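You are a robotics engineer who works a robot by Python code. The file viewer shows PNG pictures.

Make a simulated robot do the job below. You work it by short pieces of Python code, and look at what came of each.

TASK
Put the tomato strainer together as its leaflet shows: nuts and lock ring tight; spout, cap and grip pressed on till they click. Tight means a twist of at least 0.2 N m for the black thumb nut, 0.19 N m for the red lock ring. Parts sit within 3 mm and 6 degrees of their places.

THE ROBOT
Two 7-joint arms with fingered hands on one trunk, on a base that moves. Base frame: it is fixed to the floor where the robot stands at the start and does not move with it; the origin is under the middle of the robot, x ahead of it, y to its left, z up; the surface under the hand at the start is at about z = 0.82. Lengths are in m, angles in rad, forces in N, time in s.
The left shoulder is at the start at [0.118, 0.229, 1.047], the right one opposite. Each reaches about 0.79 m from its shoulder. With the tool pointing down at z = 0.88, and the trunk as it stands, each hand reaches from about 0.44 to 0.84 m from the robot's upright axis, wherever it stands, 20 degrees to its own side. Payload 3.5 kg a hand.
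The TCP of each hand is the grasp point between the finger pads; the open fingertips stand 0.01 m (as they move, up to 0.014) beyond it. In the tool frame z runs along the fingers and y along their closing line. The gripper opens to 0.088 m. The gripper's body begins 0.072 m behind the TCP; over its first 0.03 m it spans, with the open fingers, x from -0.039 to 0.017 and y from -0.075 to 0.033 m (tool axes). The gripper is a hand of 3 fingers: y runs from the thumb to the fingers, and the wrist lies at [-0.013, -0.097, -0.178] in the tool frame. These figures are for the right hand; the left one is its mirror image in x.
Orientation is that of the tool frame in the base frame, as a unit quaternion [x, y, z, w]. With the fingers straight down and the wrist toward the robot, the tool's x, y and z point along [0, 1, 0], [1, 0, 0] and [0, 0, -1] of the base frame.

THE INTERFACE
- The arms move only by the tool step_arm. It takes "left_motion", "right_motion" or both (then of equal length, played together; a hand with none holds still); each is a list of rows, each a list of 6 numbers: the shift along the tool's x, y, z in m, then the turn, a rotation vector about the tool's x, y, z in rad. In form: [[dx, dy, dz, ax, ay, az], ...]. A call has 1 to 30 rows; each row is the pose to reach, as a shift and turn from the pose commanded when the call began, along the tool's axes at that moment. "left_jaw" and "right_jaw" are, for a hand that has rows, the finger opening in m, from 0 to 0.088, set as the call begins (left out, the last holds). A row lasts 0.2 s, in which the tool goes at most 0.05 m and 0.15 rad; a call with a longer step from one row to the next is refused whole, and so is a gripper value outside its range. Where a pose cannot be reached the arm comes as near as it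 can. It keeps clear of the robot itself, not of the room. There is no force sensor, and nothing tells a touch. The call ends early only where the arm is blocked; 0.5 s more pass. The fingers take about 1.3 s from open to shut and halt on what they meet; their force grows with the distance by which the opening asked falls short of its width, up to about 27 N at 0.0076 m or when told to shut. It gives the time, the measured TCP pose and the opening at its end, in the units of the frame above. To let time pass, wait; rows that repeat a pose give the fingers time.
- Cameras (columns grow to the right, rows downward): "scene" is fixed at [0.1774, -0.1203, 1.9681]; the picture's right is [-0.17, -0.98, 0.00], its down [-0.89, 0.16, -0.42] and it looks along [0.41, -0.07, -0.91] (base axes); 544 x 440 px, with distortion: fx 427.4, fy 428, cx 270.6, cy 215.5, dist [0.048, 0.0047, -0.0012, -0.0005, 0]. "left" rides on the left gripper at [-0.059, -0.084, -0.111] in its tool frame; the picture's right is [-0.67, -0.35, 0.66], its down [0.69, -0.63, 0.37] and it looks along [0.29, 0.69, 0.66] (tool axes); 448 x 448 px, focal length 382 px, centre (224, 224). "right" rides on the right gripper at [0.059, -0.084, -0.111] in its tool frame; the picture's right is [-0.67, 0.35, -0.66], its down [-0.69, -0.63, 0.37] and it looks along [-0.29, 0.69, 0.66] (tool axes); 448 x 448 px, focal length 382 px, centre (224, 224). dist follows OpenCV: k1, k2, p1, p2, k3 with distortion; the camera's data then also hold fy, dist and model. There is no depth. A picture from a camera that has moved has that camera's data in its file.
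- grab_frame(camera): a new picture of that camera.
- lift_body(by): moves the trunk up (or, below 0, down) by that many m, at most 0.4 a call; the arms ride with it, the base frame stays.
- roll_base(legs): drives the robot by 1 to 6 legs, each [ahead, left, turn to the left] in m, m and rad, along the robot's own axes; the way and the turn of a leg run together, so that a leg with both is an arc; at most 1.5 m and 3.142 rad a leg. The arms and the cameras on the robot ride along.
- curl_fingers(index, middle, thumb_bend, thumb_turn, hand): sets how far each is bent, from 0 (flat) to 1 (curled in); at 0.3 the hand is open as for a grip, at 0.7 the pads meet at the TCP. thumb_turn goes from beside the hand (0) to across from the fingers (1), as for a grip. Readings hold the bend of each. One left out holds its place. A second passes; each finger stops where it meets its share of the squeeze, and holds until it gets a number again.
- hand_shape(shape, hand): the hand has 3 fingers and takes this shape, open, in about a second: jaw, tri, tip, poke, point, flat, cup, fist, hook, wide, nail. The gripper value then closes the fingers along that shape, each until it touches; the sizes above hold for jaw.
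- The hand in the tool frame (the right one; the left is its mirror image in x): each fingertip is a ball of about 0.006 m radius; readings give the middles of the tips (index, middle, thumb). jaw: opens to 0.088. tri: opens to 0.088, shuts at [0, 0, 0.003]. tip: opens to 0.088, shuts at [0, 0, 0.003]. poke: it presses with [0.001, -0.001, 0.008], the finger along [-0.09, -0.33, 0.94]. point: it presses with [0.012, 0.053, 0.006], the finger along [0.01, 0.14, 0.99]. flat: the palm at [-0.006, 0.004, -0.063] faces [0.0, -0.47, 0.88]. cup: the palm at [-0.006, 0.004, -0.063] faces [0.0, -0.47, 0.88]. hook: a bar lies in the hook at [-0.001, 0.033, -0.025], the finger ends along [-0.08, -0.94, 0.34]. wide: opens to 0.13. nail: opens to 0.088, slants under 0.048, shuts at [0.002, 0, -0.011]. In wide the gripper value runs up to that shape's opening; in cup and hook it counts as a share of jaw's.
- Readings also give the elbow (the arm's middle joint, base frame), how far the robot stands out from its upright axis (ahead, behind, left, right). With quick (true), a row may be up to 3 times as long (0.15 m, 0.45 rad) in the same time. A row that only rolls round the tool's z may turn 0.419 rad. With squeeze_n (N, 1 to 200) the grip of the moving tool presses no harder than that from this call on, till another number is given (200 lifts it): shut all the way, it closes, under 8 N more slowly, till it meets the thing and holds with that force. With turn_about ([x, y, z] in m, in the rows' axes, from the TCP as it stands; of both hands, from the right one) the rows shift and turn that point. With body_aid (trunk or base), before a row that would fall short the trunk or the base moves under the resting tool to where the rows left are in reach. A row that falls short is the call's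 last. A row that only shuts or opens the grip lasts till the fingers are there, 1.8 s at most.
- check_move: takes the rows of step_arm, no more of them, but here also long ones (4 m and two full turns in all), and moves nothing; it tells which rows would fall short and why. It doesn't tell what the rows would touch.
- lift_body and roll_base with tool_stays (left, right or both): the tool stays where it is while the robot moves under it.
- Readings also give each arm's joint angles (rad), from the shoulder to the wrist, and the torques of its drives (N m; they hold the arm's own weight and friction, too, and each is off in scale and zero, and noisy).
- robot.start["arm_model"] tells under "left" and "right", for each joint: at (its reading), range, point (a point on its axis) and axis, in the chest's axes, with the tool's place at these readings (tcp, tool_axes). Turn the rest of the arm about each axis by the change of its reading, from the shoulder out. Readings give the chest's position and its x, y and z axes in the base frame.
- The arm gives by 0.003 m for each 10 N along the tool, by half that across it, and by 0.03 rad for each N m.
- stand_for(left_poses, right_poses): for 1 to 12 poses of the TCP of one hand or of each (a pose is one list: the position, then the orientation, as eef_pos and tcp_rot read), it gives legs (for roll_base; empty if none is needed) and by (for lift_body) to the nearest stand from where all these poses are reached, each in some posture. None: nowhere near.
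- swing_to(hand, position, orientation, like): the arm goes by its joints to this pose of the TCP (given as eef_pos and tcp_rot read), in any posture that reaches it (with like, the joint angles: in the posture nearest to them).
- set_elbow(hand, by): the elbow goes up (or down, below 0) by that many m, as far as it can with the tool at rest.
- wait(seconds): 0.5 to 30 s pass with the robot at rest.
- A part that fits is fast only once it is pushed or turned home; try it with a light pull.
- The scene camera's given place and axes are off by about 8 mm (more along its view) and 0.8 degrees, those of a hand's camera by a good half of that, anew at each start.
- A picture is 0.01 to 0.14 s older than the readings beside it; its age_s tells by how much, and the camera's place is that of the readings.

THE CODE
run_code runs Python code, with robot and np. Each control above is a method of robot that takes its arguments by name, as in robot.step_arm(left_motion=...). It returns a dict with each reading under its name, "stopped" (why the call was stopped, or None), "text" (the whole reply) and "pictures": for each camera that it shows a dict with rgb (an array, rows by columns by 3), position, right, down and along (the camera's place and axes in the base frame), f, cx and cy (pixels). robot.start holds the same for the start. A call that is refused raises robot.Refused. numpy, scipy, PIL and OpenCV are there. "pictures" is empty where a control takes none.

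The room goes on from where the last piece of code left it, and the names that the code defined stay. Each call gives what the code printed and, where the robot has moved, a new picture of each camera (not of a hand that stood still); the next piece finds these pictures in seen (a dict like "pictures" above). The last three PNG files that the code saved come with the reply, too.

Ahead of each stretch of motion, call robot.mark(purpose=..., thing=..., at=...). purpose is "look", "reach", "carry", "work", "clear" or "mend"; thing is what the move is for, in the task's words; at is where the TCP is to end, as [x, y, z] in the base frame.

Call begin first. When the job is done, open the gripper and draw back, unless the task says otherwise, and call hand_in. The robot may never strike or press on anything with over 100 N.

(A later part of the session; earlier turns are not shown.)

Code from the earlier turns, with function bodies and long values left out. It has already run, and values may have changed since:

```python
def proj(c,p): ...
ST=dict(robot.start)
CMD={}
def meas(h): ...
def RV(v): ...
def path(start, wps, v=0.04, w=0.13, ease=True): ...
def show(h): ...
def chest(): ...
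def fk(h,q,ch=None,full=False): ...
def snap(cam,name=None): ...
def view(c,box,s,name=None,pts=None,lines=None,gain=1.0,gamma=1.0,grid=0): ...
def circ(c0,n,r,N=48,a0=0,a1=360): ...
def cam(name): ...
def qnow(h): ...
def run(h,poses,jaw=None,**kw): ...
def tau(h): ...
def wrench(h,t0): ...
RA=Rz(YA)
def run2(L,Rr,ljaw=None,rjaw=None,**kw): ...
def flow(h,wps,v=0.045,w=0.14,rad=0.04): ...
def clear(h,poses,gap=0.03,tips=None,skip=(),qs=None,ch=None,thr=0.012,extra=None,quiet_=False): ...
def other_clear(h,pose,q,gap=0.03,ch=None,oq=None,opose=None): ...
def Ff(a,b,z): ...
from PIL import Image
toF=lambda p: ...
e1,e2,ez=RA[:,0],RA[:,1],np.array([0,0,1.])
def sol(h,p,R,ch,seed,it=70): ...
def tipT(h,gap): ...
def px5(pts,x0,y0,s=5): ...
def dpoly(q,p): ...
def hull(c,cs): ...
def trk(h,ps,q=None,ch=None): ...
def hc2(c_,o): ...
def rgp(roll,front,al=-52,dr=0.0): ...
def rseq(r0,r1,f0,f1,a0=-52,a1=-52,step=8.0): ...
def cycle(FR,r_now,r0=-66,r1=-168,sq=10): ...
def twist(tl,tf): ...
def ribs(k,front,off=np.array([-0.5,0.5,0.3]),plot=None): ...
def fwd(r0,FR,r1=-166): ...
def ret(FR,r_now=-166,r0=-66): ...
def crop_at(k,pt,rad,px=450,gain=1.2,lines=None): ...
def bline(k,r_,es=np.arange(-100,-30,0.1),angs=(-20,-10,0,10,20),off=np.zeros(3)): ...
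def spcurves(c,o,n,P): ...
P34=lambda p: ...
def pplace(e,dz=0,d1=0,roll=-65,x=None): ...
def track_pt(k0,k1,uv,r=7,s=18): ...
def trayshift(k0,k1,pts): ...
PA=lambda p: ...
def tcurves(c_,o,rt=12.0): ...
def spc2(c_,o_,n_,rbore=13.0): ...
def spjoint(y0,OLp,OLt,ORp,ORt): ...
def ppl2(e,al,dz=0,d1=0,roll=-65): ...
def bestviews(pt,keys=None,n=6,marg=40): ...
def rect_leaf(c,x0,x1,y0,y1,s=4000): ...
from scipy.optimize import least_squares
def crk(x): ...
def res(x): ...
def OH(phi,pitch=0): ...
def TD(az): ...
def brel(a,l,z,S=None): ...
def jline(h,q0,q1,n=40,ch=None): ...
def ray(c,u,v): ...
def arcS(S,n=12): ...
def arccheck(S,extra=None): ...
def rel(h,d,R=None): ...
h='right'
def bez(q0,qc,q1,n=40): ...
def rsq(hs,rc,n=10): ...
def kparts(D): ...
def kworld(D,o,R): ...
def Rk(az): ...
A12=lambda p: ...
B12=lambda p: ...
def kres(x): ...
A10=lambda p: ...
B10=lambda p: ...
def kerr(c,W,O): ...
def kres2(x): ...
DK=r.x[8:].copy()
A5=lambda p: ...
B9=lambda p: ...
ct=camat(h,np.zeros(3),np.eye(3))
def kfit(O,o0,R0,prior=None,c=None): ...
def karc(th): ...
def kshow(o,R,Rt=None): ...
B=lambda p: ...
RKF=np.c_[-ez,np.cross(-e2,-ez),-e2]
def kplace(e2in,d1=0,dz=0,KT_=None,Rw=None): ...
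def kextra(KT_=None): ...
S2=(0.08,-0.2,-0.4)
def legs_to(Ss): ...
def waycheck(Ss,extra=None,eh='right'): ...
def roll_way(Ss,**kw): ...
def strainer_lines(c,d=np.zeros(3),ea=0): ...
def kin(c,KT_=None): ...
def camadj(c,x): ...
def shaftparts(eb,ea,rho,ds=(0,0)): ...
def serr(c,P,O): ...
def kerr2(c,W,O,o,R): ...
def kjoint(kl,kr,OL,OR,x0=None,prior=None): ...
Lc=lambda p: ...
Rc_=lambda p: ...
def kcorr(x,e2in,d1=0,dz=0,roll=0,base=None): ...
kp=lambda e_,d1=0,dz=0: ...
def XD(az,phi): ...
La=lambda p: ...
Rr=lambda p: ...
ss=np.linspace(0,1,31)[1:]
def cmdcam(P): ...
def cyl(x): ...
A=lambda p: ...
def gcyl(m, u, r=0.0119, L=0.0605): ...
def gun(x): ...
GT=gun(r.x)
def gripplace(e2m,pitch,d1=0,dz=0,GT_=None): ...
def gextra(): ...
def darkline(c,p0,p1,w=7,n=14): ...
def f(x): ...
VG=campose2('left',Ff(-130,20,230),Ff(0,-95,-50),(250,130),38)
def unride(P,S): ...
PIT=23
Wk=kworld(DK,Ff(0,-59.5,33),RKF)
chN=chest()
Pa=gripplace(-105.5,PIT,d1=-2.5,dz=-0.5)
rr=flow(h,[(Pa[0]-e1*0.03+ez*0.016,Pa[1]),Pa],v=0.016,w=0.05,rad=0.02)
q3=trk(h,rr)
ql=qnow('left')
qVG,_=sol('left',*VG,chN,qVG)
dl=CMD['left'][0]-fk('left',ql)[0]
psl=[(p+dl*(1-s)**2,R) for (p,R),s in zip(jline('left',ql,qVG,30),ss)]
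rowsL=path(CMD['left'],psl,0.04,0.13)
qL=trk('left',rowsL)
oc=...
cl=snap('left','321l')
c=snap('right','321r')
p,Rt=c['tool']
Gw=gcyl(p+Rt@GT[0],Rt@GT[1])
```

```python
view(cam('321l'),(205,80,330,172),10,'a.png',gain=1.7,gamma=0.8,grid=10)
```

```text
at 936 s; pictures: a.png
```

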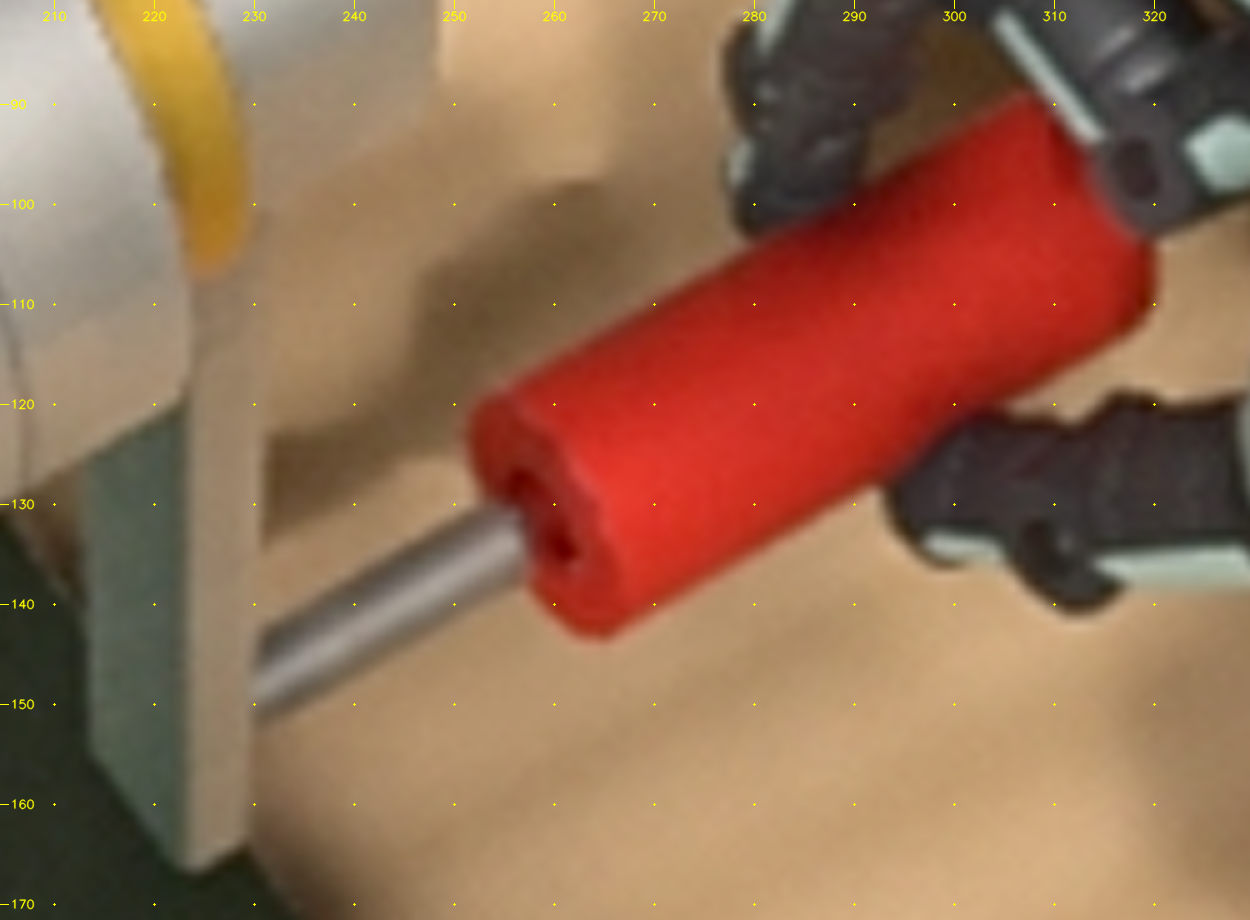

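```python
def gjoint(kl,kr,OL,OR,x0=None,prior=None,boxL=(195,70,335,175),boxR=(0,130,260,360)):
    cl,cr=cam(kl),cam(kr)
    def un(x):
        Rk_=RV(RA@np.radians(x[5:8]))@RKF; pb=Ff(0,-59.6,33-DK[7]); ok=pb-Rk_[:,0]*DK[7]*1e-3
        m=pb+RA@np.array([x[0],0,x[2]])*1e-3+e2*(x[1]+59.6)*1e-3; u=RA@np.array([x[3]*np.pi/180,1,x[4]*np.pi/180]); return ok,Rk_,m,u/np.linalg.norm(u)
    def ge(c,G,O):
        o=[dpoly(hull(c,G),O['g'])]
        if 'gm' in O: o.append(dpoly(proj(c,G[1]),O['gm']))
        return np.concatenate(o)
    def f(x):
        ok,Rk_,m,u=un(x); W=kworld(DK,ok,Rk_); G=gcyl(m,u,x[8]*1e-3,x[9]*1e-3); a,b=camadj(cl,x[10:16]),camadj(cr,x[16:22])
        e=np.r_[kerr(a,W,OL),ge(a,G,OL),0.7*kerr(b,W,OR),0.7*ge(b,G,OR)]
        return np.r_[e,x[5:8]*0.25,(x[8]-12)*1.5,(x[9]-60.3)*0.4,x[10:13]*0.1,x[13:16]*1.0,x[16:19]*0.1,x[19:22]*1.0,(prior(x) if prior else [])]
    if x0 is None: x0=np.r_[0,-103,0,0,0,0,0,0,12,60.3,np.zeros(12)]
    r=least_squares(f,x0,loss='soft_l1',f_scale=0.6); x=r.x; sd=np.sqrt(np.diag(np.linalg.inv(r.jac.T@r.jac)))*0.4
    ok,Rk_,m,u=un(x); pt=ok+Rk_@np.array([DK[7],0,DK[9]])*1e-3; d=m-pt; ax=-Rk_[:,2]; lat=RA.T@(d-ax*(d@ax))*1e3
    print('rms %.2f'%r.fun.std(),'mouth-pin e1 %.2f z %.2f'%(lat[0],lat[2]),'depth %.1f (arm face at %.1f)'%(d@ax*1e3,DK[9]-DK[5]),'sd',sd[:3].round(2)); print('grip axis e1,z deg',x[3:5].round(1),'sd',sd[3:5].round(1),'pin axis',np.degrees(RA.T@ax)[[0,2]].round(1),'crank rot',x[5:8].round(1),'r,L',x[8:10].round(1)); print('camL',x[10:16].round(1),'camR',x[16:22].round(1))
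    W=kworld(DK,ok,Rk_); G=gcyl(m,u,x[8]*1e-3,x[9]*1e-3); a,b=camadj(cl,x[10:16]),camadj(cr,x[16:22])
    L=lambda cc:[hull(cc,G),proj(cc,G[1]),proj(cc,circ(m,u,0.0043))]+[(proj(cc,v),1) for v in W.values()]
    view(cl,boxL,7,'a.png',gain=1.5,gamma=0.8,lines=L(a)); view(cr,boxR,4,'b.png',gain=1.4,gamma=0.8,lines=L(b)); return x,lat,d@ax*1e3,RA.T@ax
La=lambda p:px5(p,205,80,10); Rr=lambda p:px5(p,0,100,4)
OL=dict(pin=La([(270,630),(470,512),(270,718),(510,572)]),arm=La([(88,500),(90,740),(135,808),(248,800),(263,450),(255,620),(215,860)]),g=La([(520,388),(700,288),(1000,108),(630,632),(850,500),(1120,338),(1158,280),(468,440),(485,490),(540,592),(590,638)]),gm=La([(555,440),(600,515),(625,590)]))
OR=dict(pin=Rr([(235,335),(360,430),(495,535),(185,415),(330,510),(455,596),(483,568),(185,360)]),arm=Rr([(195,105),(115,255),(35,405),(60,448),(140,440),(245,305),(350,130)]),g=Rr([(595,490),(750,605),(990,795),(435,695),(560,785),(685,872),(570,497),(510,580),(440,668)]))
xg1,lat,dep,pax=gjoint('321l','321r',OL,OR)
```

```text
rms 0.54 mouth-pin e1 -2.95 z 1.41 depth -3.3 (arm face at 30.9) sd [0.61 0.25 0.55]
grip axis e1,z deg [-0.   0.7] sd [0.6 0.7] pin axis [-2.6 -0.4] crank rot [-0.5  0.2  2.6] r,L [11.8 60.4]
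camL [-2.   1.2  8.8  0.3 -0.1 -0. ] camR [ 3.2  2.   1.8 -0.3 -0.  -0. ]
at 936 s; pictures: a.png, b.png
```

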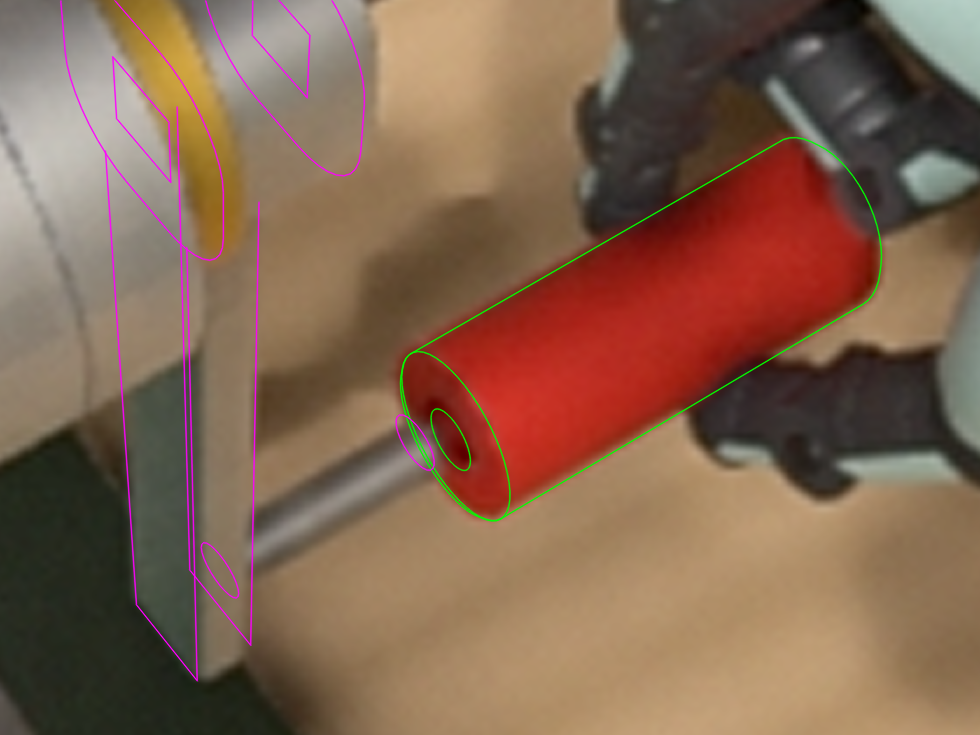

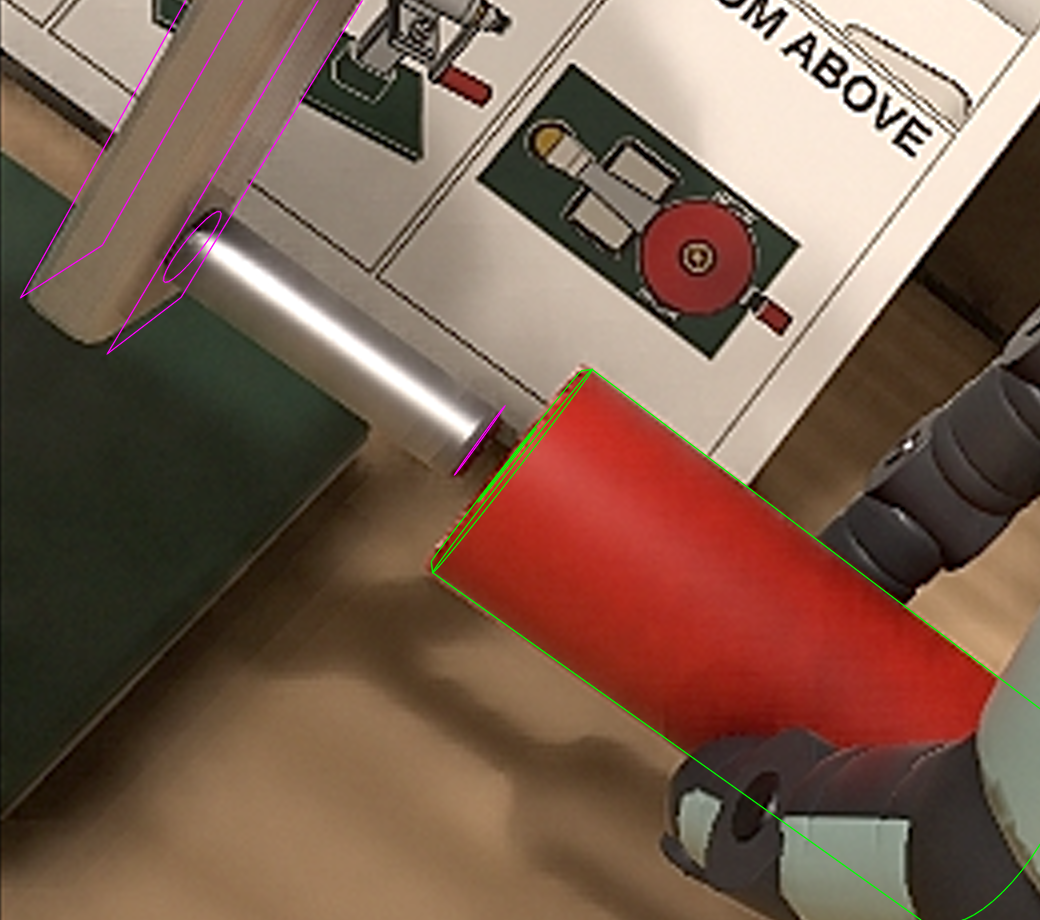

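```python
OL2={k:v for k,v in OL.items() if k!='arm'}; OR2={k:v for k,v in OR.items() if k!='arm'}
OL2['pin']=La([(270,630),(370,571),(470,512),(270,718),(390,645),(510,572)])
xg1,lat,dep,pax=gjoint('321l','321r',OL2,OR2,prior=lambda x:np.r_[x[5:8]*0.4,(x[10:13]-[2,2,0])*0.2,(x[16:19]-[2.5,2.5,1])*0.2])
```

```text
rms 0.42 mouth-pin e1 -1.96 z 1.43 depth -3.0 (arm face at 30.9) sd [0.79 0.24 0.68]
grip axis e1,z deg [0.3 0.3] sd [0.7 0.7] pin axis [-0.1 -0.2] crank rot [-0.2 -0.1  0.1] r,L [11.7 59.5]
camL [ 0.4  1.8  3.2  0.1  0.  -0.3] camR [ 3.4  1.7  0.8 -0.2 -0.1  0.1]
at 936 s; pictures: a.png, b.png
```

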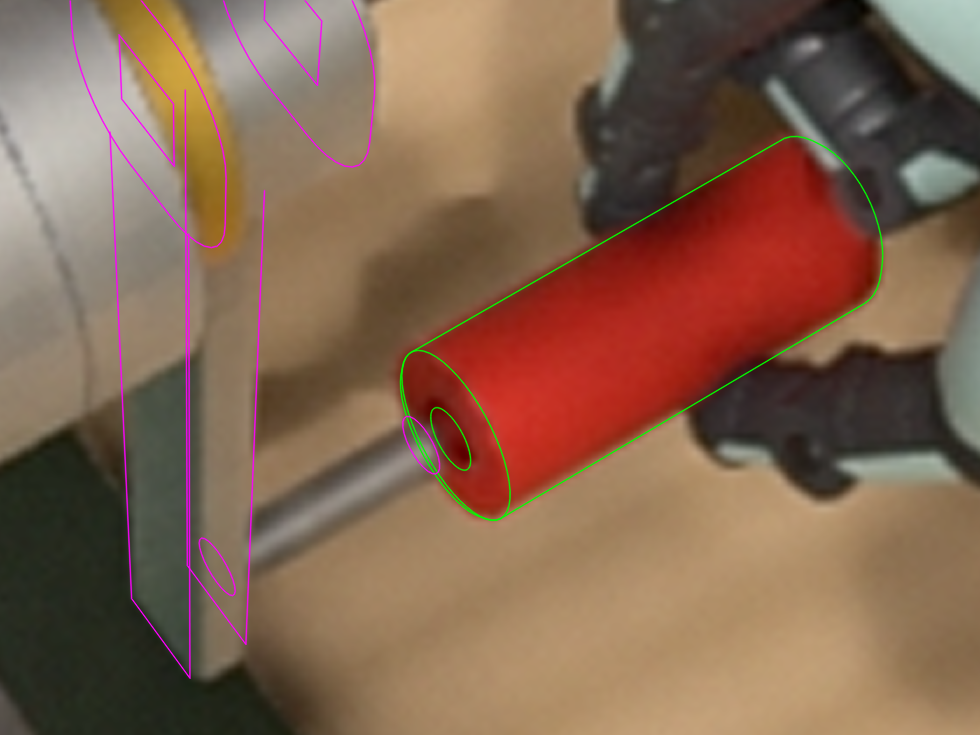

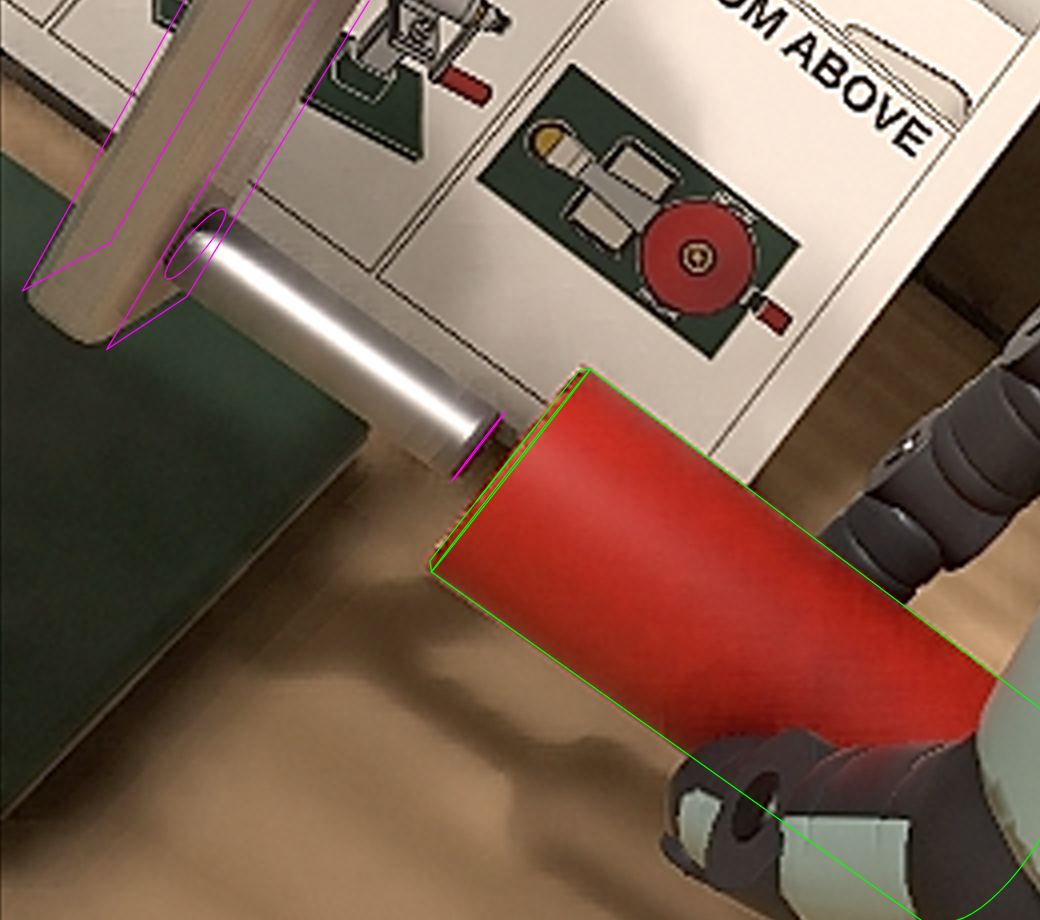

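```python
G0=CMD[h]; gq=lambda d,d1=0,dz=0:(G0[0]+e1*(1.8+d1)*1e-3+ez*(-1.2+dz)*1e-3+e2*(d+3.0)*1e-3,G0[1])
t0=tau(h); print(t0)
rows=[gq(-2.7),gq(-1.7),gq(0),gq(2),gq(4.5),gq(7.5),gq(10)]
r=run(h,rows); show(h); print(wrench(h,t0).round(2),ST['right_fingertips'])
cl=snap('left','322l'); c=snap('right','322r')
view(cl,(195,50,330,172),7,'a.png',gain=1.7,gamma=0.8,grid=10); view(c,(0,100,260,360),4,'b.png',gain=1.4,gamma=0.8,grid=20)
```

```text
[ 7.76 10.7   5.58 -0.27  0.22  0.47  0.04]
right t 937.7 pos [ 0.5573 -0.7977  0.8974] err [-1.3337 -1.1088  0.7431] rot err [ 0.1569 -0.199   0.1581] gap 0.016 
   q [1.251, 1.552, -0.96, 1.557, 2.047, -0.515, 0.024] tau [7.53, 10.45, 5.79, -0.35, 0.18, 0.47, 0.03]
[-0.83  0.19  0.01  0.02 -0.09 -0.01] [[0.0004, 0.0126, 0.0033], [-0.0066, -0.002, -0.0493], [0.0018, -0.0168, 0.0029]]
at 938 s; pictures: scene, right, a.png, b.png
```

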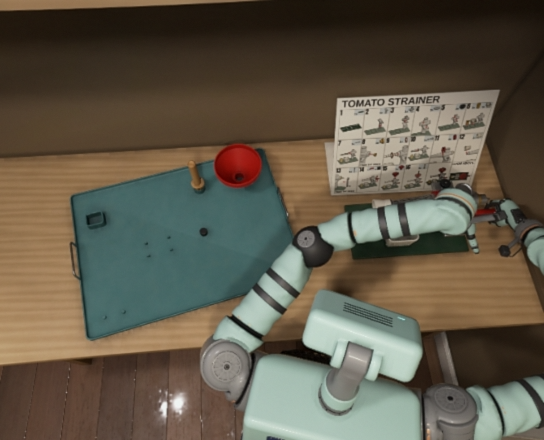

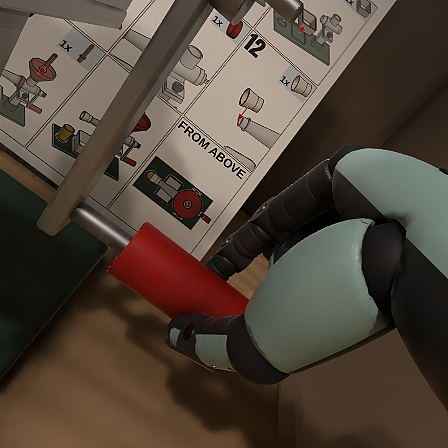

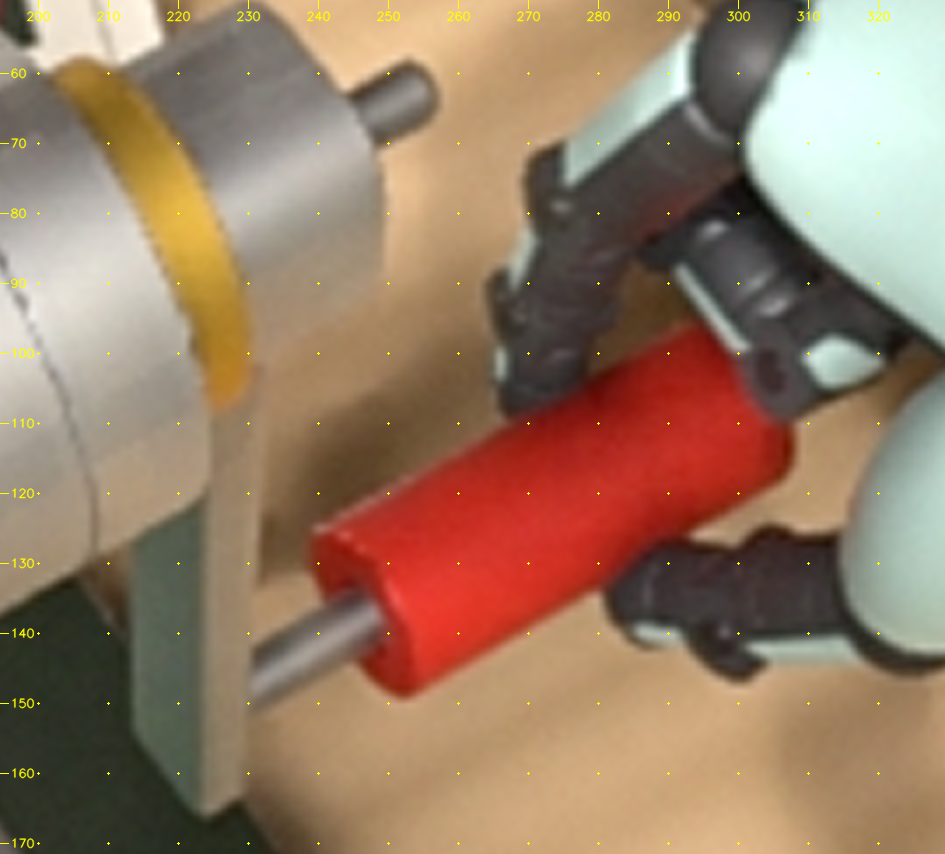

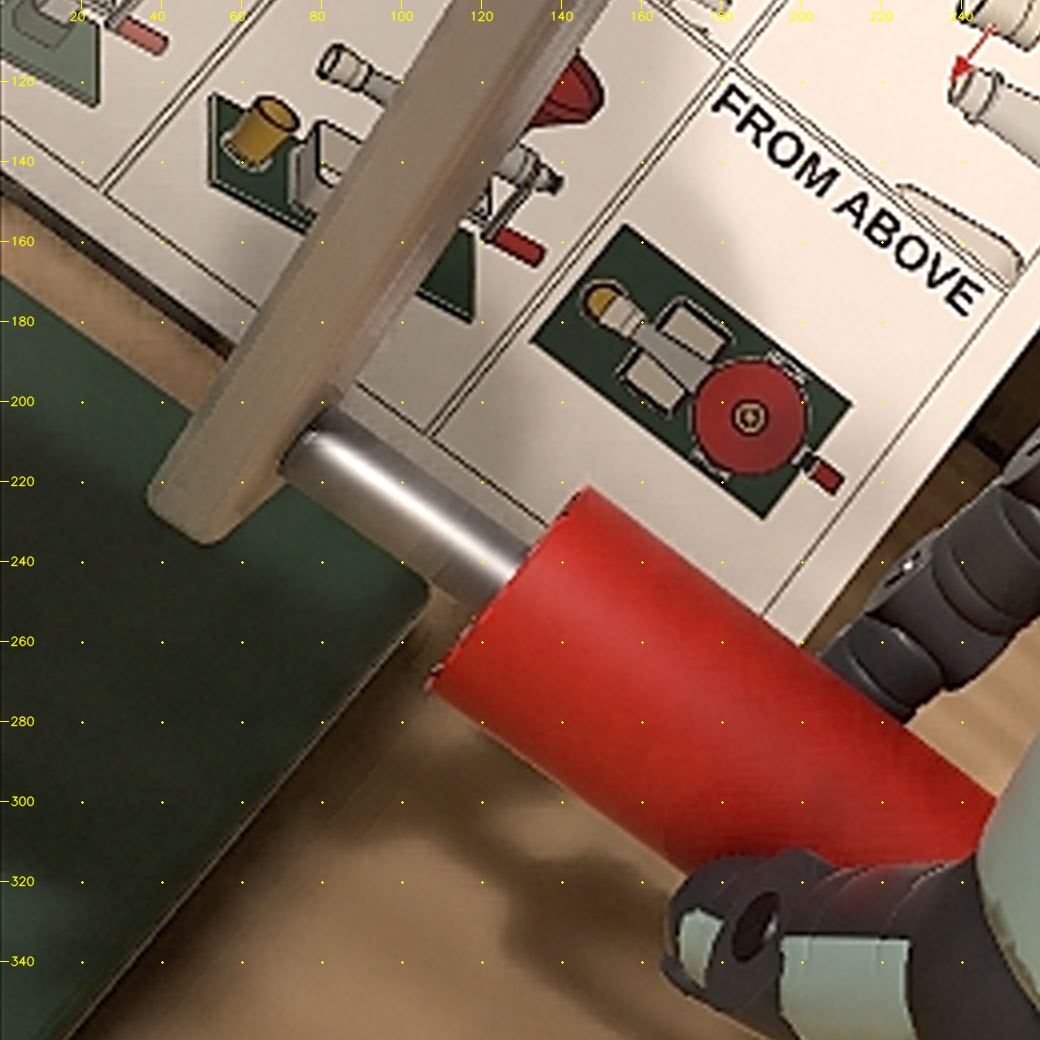

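```python
robot.mark(purpose='work',thing='grip',at=gq(33)[0].tolist())
rows=[gq(d,d1=0.5) for d in (13,17,21,24.5,27.5,30,31.5)]
r=run(h,rows,0.0,squeeze_n=19); show(h); print(wrench(h,t0).round(2),ST['right_fingertips'])
cl=snap('left','323l'); c=snap('right','323r')
view(cl,(195,50,330,172),7,'a.png',gain=1.7,gamma=0.8,grid=10); view(c,(40,100,260,360),4,'b.png',gain=1.4,gamma=0.8,grid=20)
```

```text
right t 939.4 pos [ 0.5607 -0.7751  0.8987] err [-0.7714  0.1735  2.0431] rot err [ 0.1569 -0.199   0.1581] gap 0.0134 
   q [1.29, 1.564, -1.007, 1.634, 1.904, -0.476, 0.18] tau [7.53, 9.7, 5.24, -0.19, 0.11, 0.55, 0.06]
[-3.18 -0.42  1.66  0.12 -0.02  0.22] [[-0.0004, 0.012, 0.004], [-0.0066, -0.002, -0.0493], [0.0001, -0.016, 0.0016]]
at 939 s; pictures: scene, right, a.png, b.png
```

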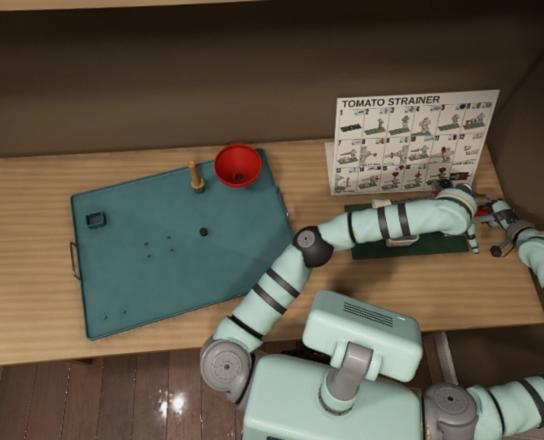

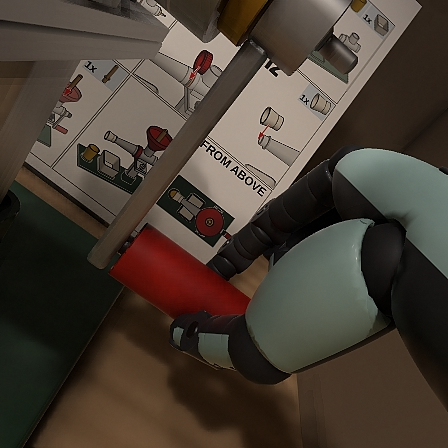

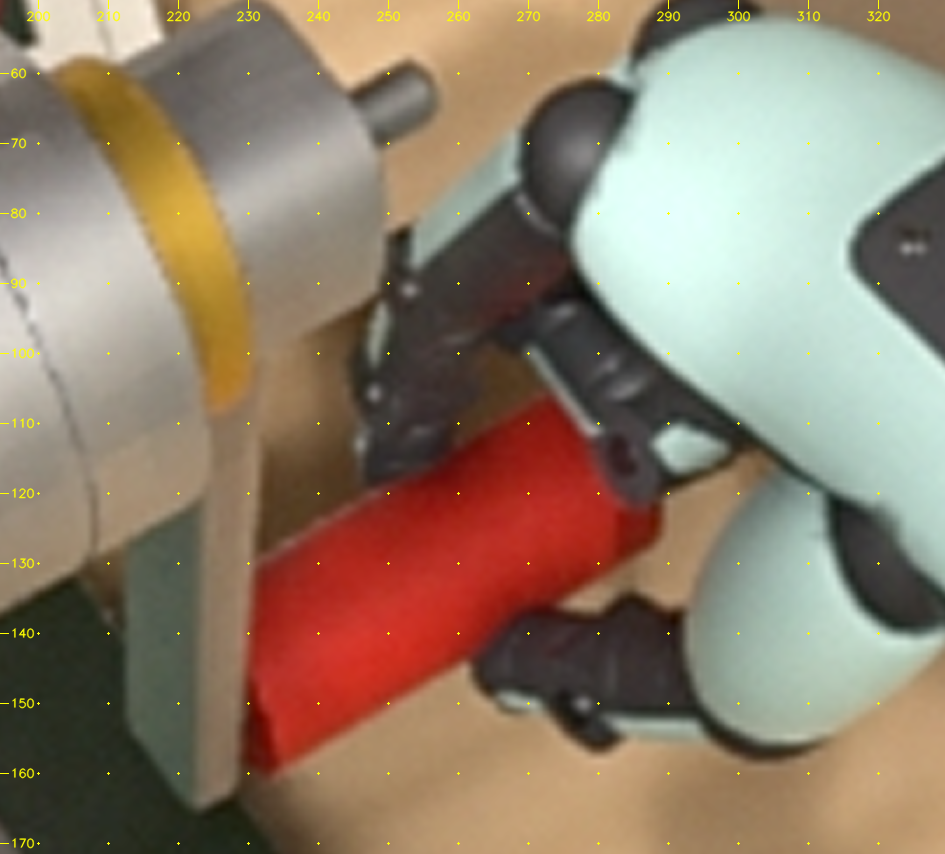

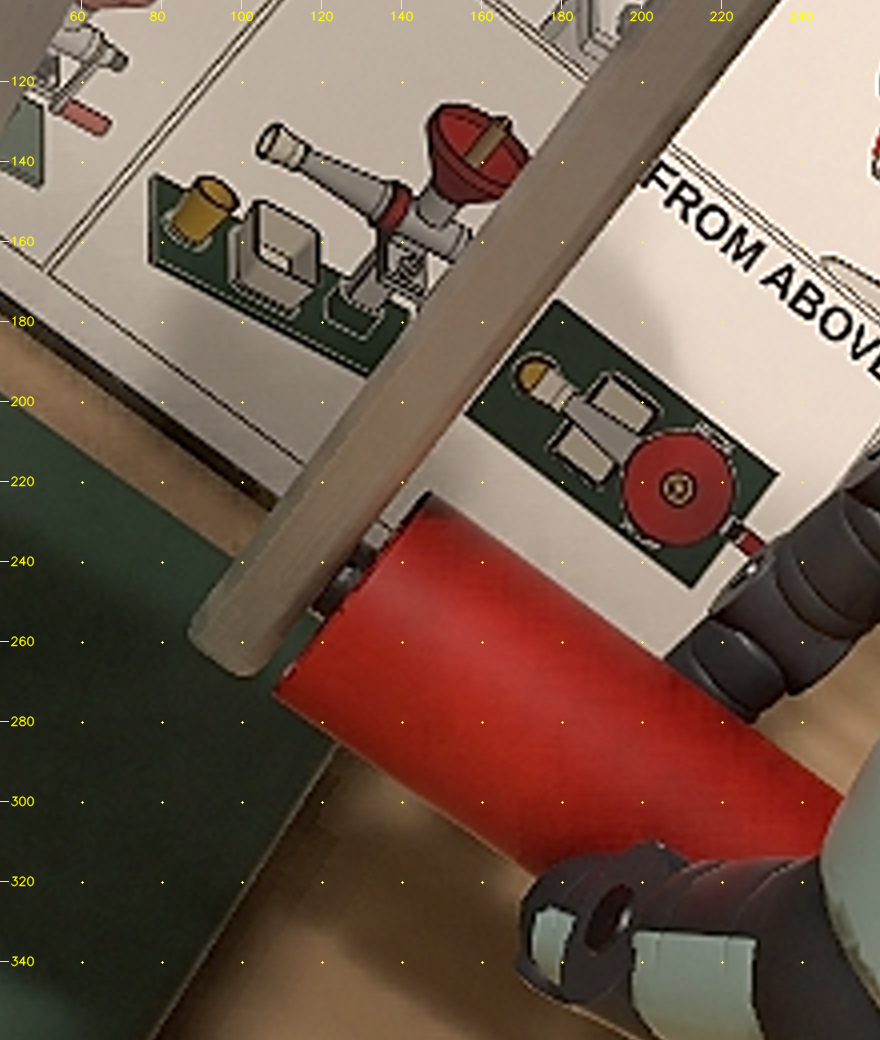

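```python
def gview(k,name='b.png'):
    cl=snap('left',k+'l'); c=snap('right',k+'r')
    a=view(cl,(195,50,310,172),6,gain=1.7,gamma=0.8,grid=10); b=view(c,(80,200,170,291.5),8,gain=1.6,gamma=0.8,grid=10); n=min(len(a),len(b)); Image.fromarray(np.hstack([a[:n],b[:n]])).save(name)
t1=tau(h)
r=run(h,[gq(33.5,d1=0.5,dz=-0.5),gq(35.5,d1=0.5,dz=-1.2)]); show(h); print(wrench(h,t0).round(2),wrench(h,t1).round(2),ST['right_fingertips']); gview('324')
```

```text
right t 940.2 pos [ 0.5611 -0.7711  0.8955] err [-0.8069  0.1972  0.0431] rot err [ 0.1569 -0.199   0.1581] gap 0.0134 
   q [1.293, 1.564, -1.016, 1.648, 1.873, -0.466, 0.209] tau [7.23, 9.82, 4.66, -0.14, -0.12, 0.3, 0.06]
[-3.23 -1.2   2.51  0.41 -0.14  0.69] [-0.05 -0.74  0.81  0.29 -0.13  0.47] [[-0.0004, 0.012, 0.004], [-0.0066, -0.002, -0.0493], [0.0001, -0.016, 0.0016]]
at 940 s; pictures: scene, right, b.png
```

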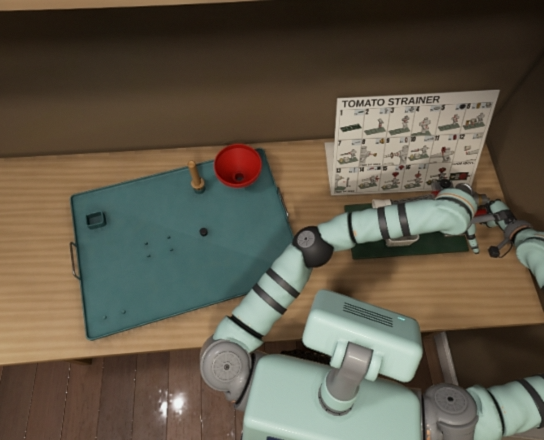

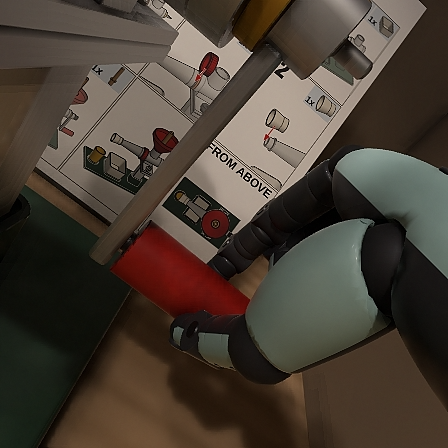

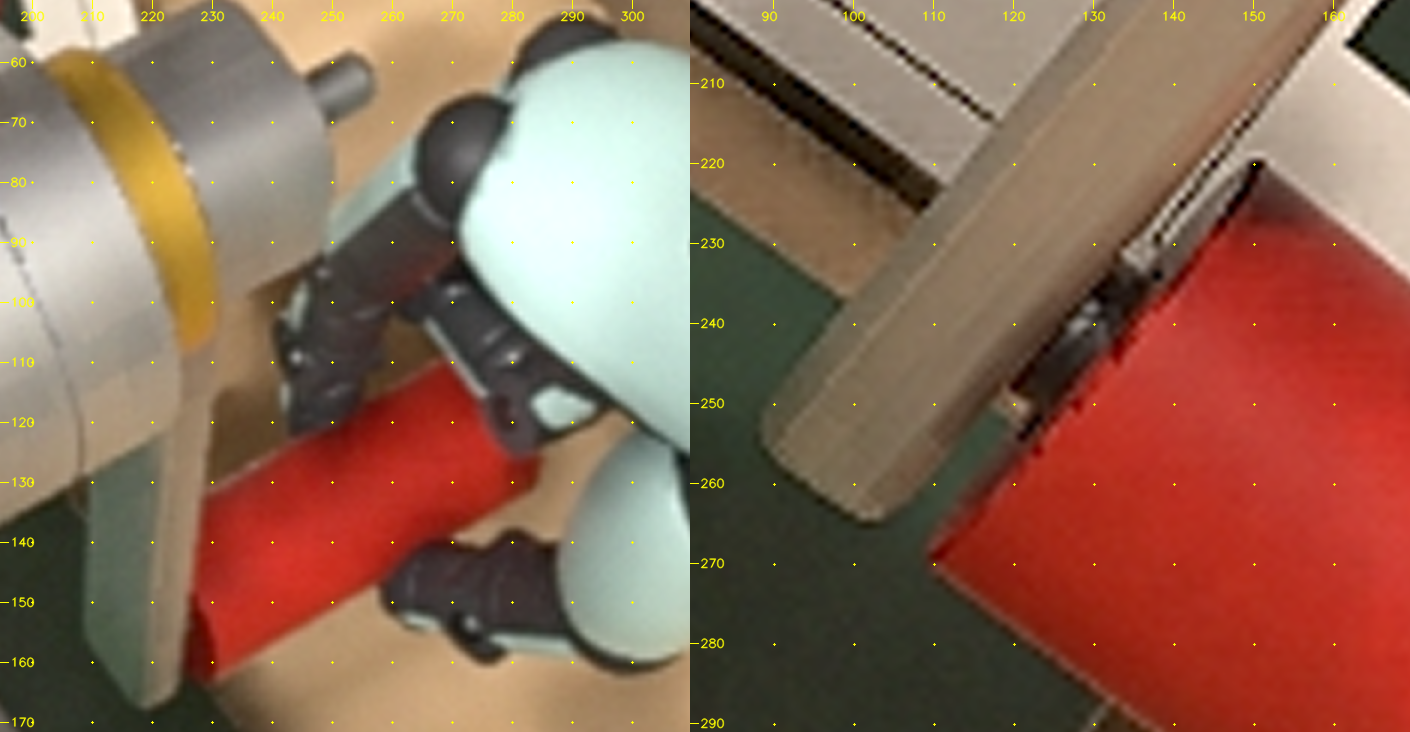

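```python
dcur=35.5; dzc=-1.2
for i in range(3):
    dcur+=2.5; dzc-=0.6
    r=run(h,[gq(dcur,d1=0.5,dz=dzc)]); w=wrench(h,t1); print(dcur,((meas(h)[0]-CMD[h][0])@RA*1e3).round(1),w.round(2),ST['right_fingertips'],ST['right_joint torques'])
    if -(w[:3]@e2)>5 or r['stopped']: break
gview('325')
```

```text
38.0 [-1.9 -0.6  0.5] [-2.55 -0.55  0.8   0.17 -0.65  0.25] [[-0.0004, 0.012, 0.004], [-0.0066, -0.002, -0.0493], [0.0001, -0.016, 0.0016]] [7.27, 8.8, 4.69, -0.15, -0.01, 0.11, 0.09]
40.5 [-0.4 -1.7  0.4] [-0.08 -2.23  0.5   0.01 -0.18 -0.02] [[-0.0004, 0.012, 0.004], [-0.0066, -0.002, -0.0493], [0.0001, -0.016, 0.0016]] [7.9, 8.62, 4.7, 0.88, 0.33, 0.38, 0.1]
43.0 [-0.6 -1.9  0.4] [-4.15 -2.44  2.1   0.03 -0.56 -0.03] [[-0.0004, 0.012, 0.004], [-0.0066, -0.002, -0.0493], [-0.001, -0.0153, 0.0024]] [7.19, 7.02, 4.48, 0.94, 0.3, 0.23, 0.1]
at 942 s; pictures: scene, right, b.png
```

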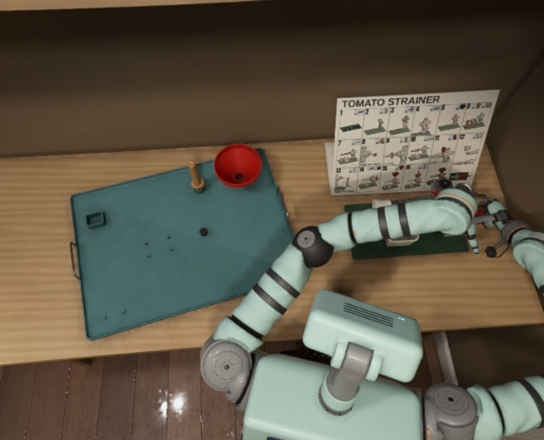

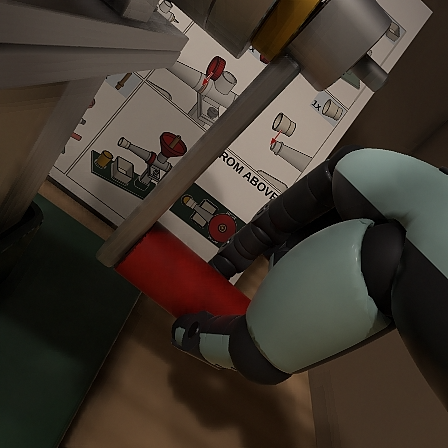

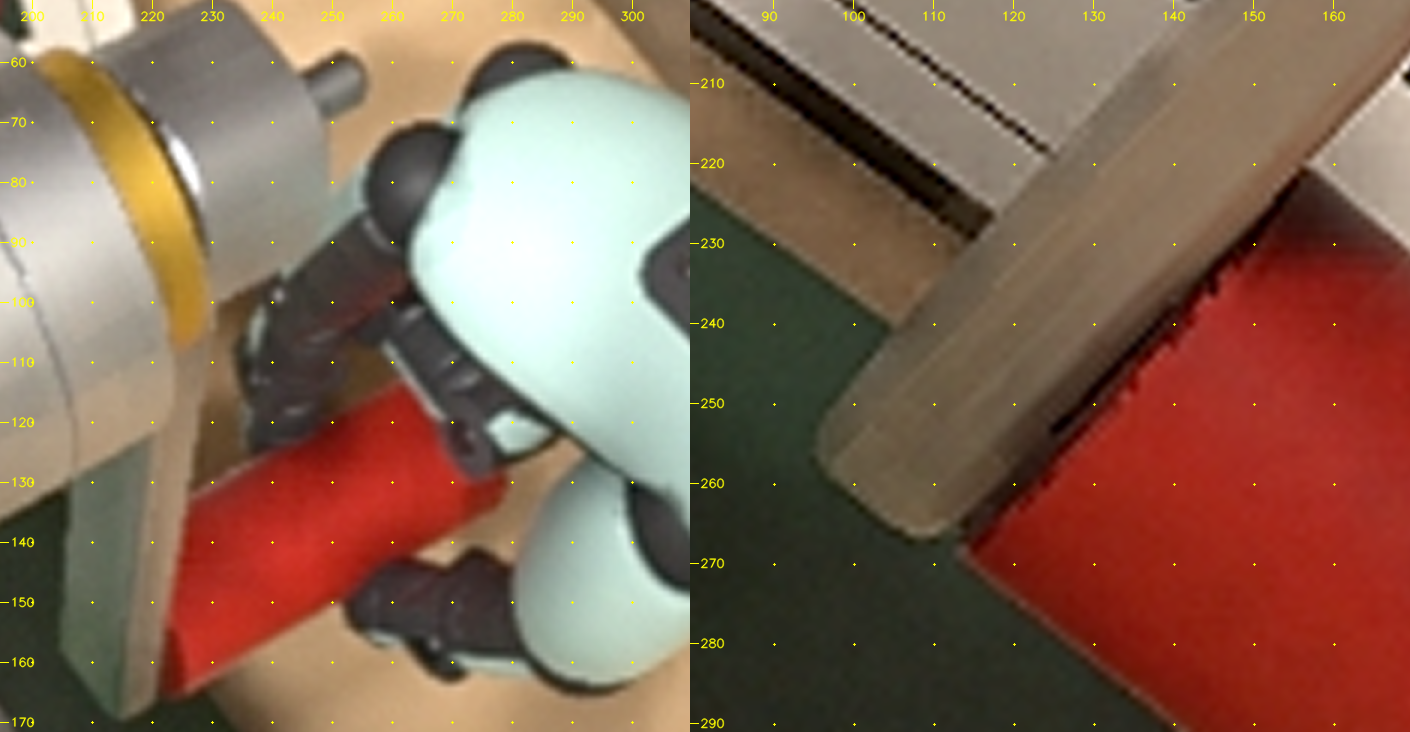

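```python
for i in range(3):
    dcur+=2.0; dzc-=0.3
    r=run(h,[gq(dcur,d1=0.5,dz=dzc)]); w=wrench(h,t1); print(dcur,((meas(h)[0]-CMD[h][0])@RA*1e3).round(1),w.round(2),ST['right_fingertips'],ST['right_joint torques'])
    if -(w[:3]@e2)>7.5 or r['stopped']: break
gview('326')
```

```text
45.0 [-0.6 -1.8  0.9] [-5.9  -6.4   2.72 -0.14 -0.83 -0.15] [[-0.0001, 0.0131, 0.0034], [-0.0066, -0.002, -0.0493], [-0.0017, -0.0152, 0.0016]] [7.35, 4.41, 4.42, 2.82, 0.89, 0.31, 0.31]
47.0 [-0.9 -3.4  1.1] [-5.8  -7.49  2.29 -0.24 -0.84 -0.24] [[-0.0001, 0.0131, 0.0034], [-0.0066, -0.002, -0.0493], [-0.0017, -0.0152, 0.0016]] [7.53, 3.86, 4.71, 3.37, 1.11, 0.45, 0.38]
at 943 s; pictures: scene, b.png
```

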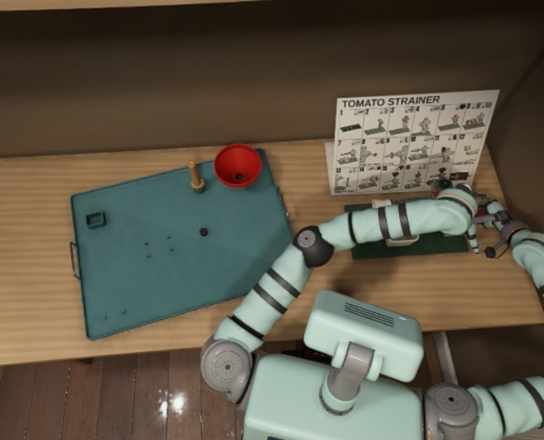

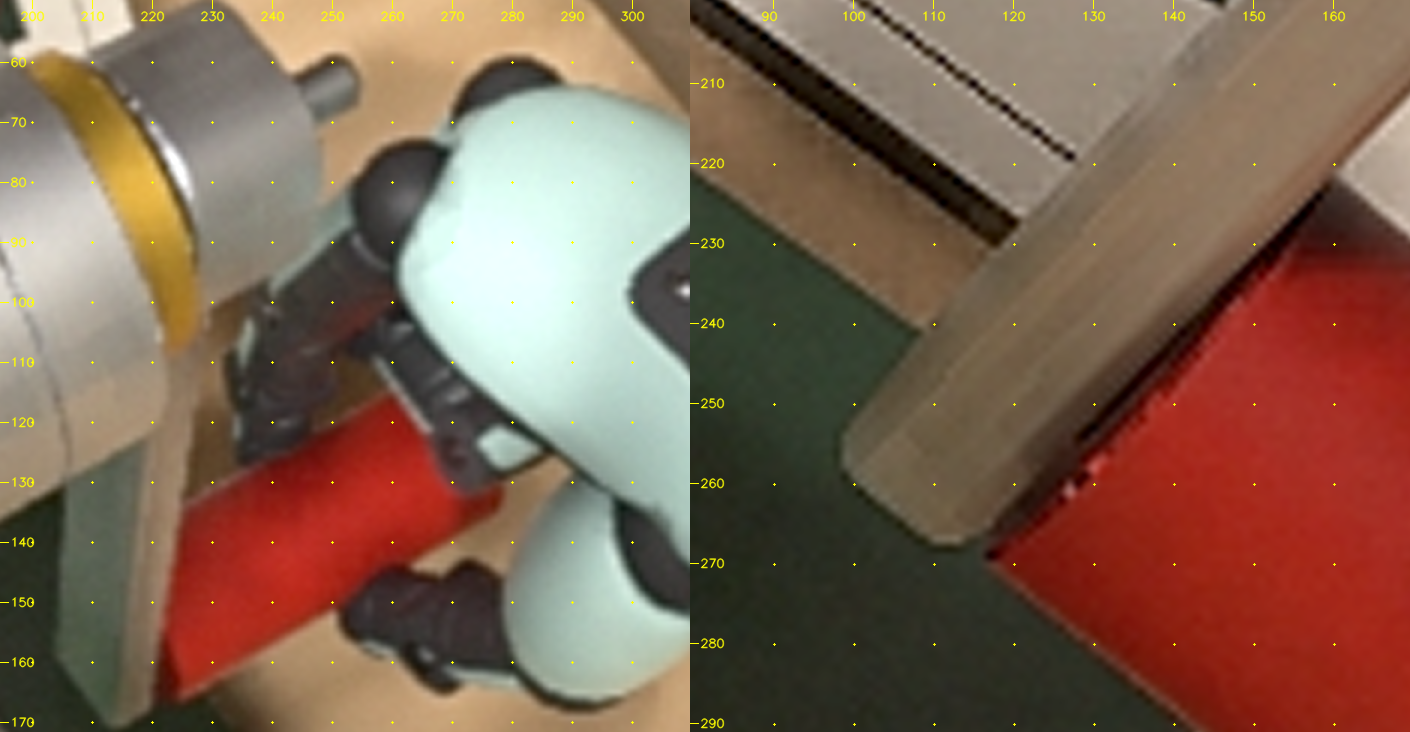

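```python
rows=[gq(43,d1=0.5,dz=-3),gq(38,d1=0.5,dz=-1.8),gq(33.5,d1=0.5,dz=-0.6),gq(30,d1=0.5,dz=0.2),gq(27,d1=0.5,dz=1.0),gq(24.5,d1=0.5,dz=1.6)]
r=run(h,rows); w=wrench(h,t1); print(((meas(h)[0]-CMD[h][0])@RA*1e3).round(1),w.round(2),ST['right_fingertips'],ST['right_joint torques']); gview('327')
```

```text
[-0.8  1.6 -1.2] [ 1.42 -2.01 -0.5   0.42  0.05  0.76] [[-0.0001, 0.0131, 0.0034], [-0.0066, -0.002, -0.0493], [0.0, -0.0158, 0.0016]] [7.82, 10.37, 5.24, 0.21, -0.09, 0.57, 0.13]
at 944 s; pictures: scene, right, b.png
```

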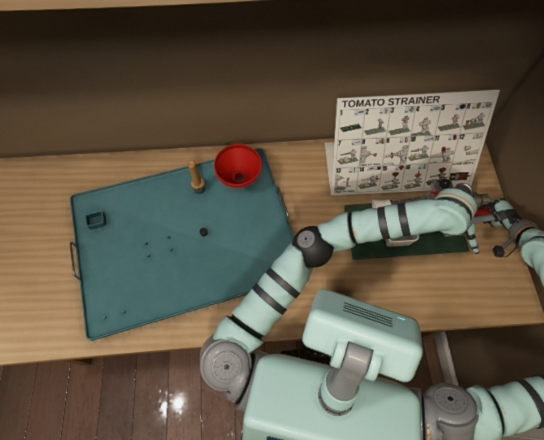

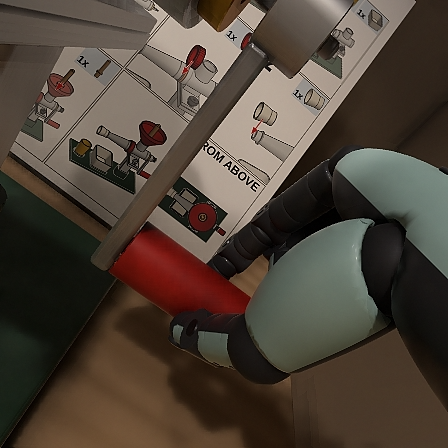

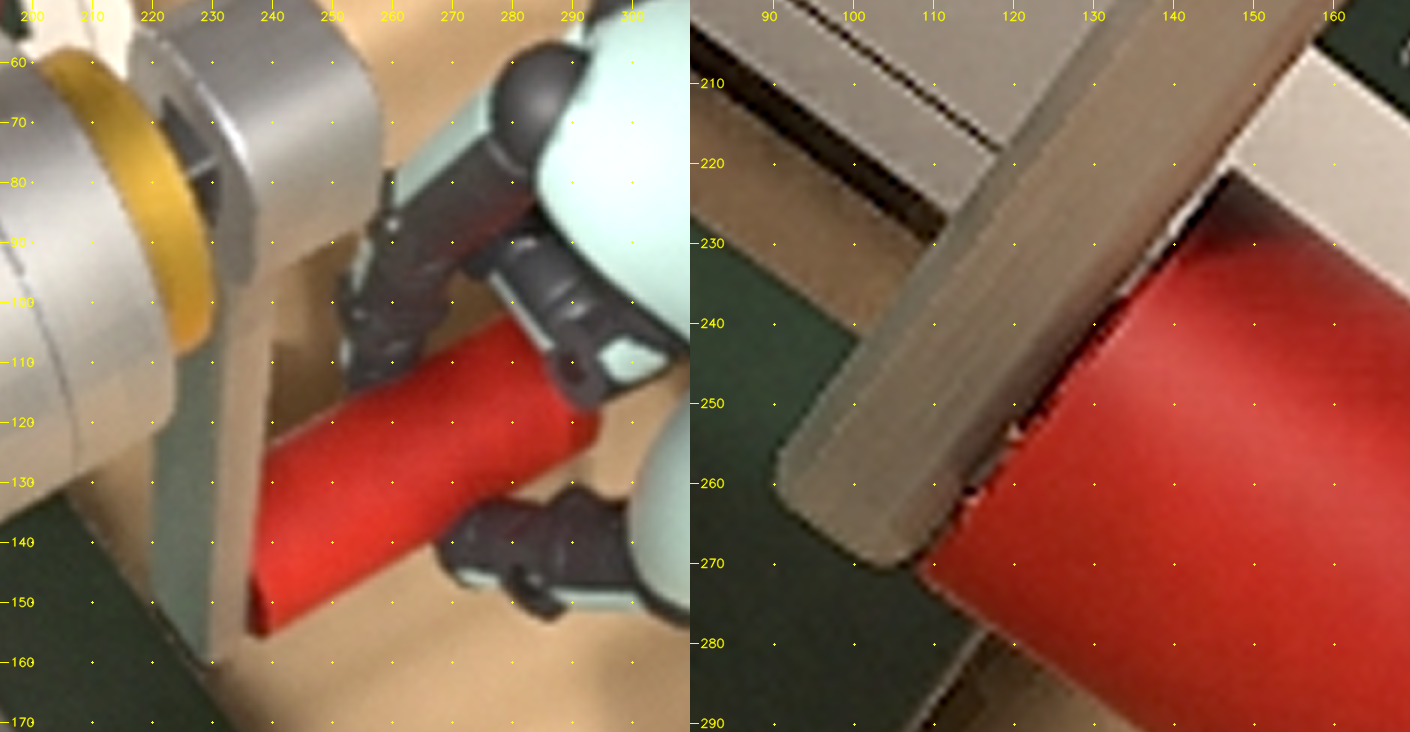

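```python
rows=[gq(27,d1=0.5,dz=1.0),gq(29.5,d1=0.5,dz=0.5),gq(32,d1=0.5,dz=0.2),gq(33.8,d1=0.5,dz=0.0)]
r=run(h,rows); w=wrench(h,t1); print(((meas(h)[0]-CMD[h][0])@RA*1e3).round(1),w.round(2),ST['right_fingertips'],ST['right_joint torques']); gview('328')
view(cam('328r'),(150,0,400,130),5,'a.png',gain=1.7,gamma=0.8,grid=20)
```

```text
[-0.5 -0.6  0.1] [ 0.19 -1.06 -0.24  0.2   0.12  0.45] [[-0.0001, 0.0131, 0.0034], [-0.0066, -0.002, -0.0493], [0.0, -0.0158, 0.0016]] [8.06, 10.02, 5.27, -0.01, 0.03, 0.71, 0.14]
at 946 s; pictures: scene, right, b.png, a.png
```

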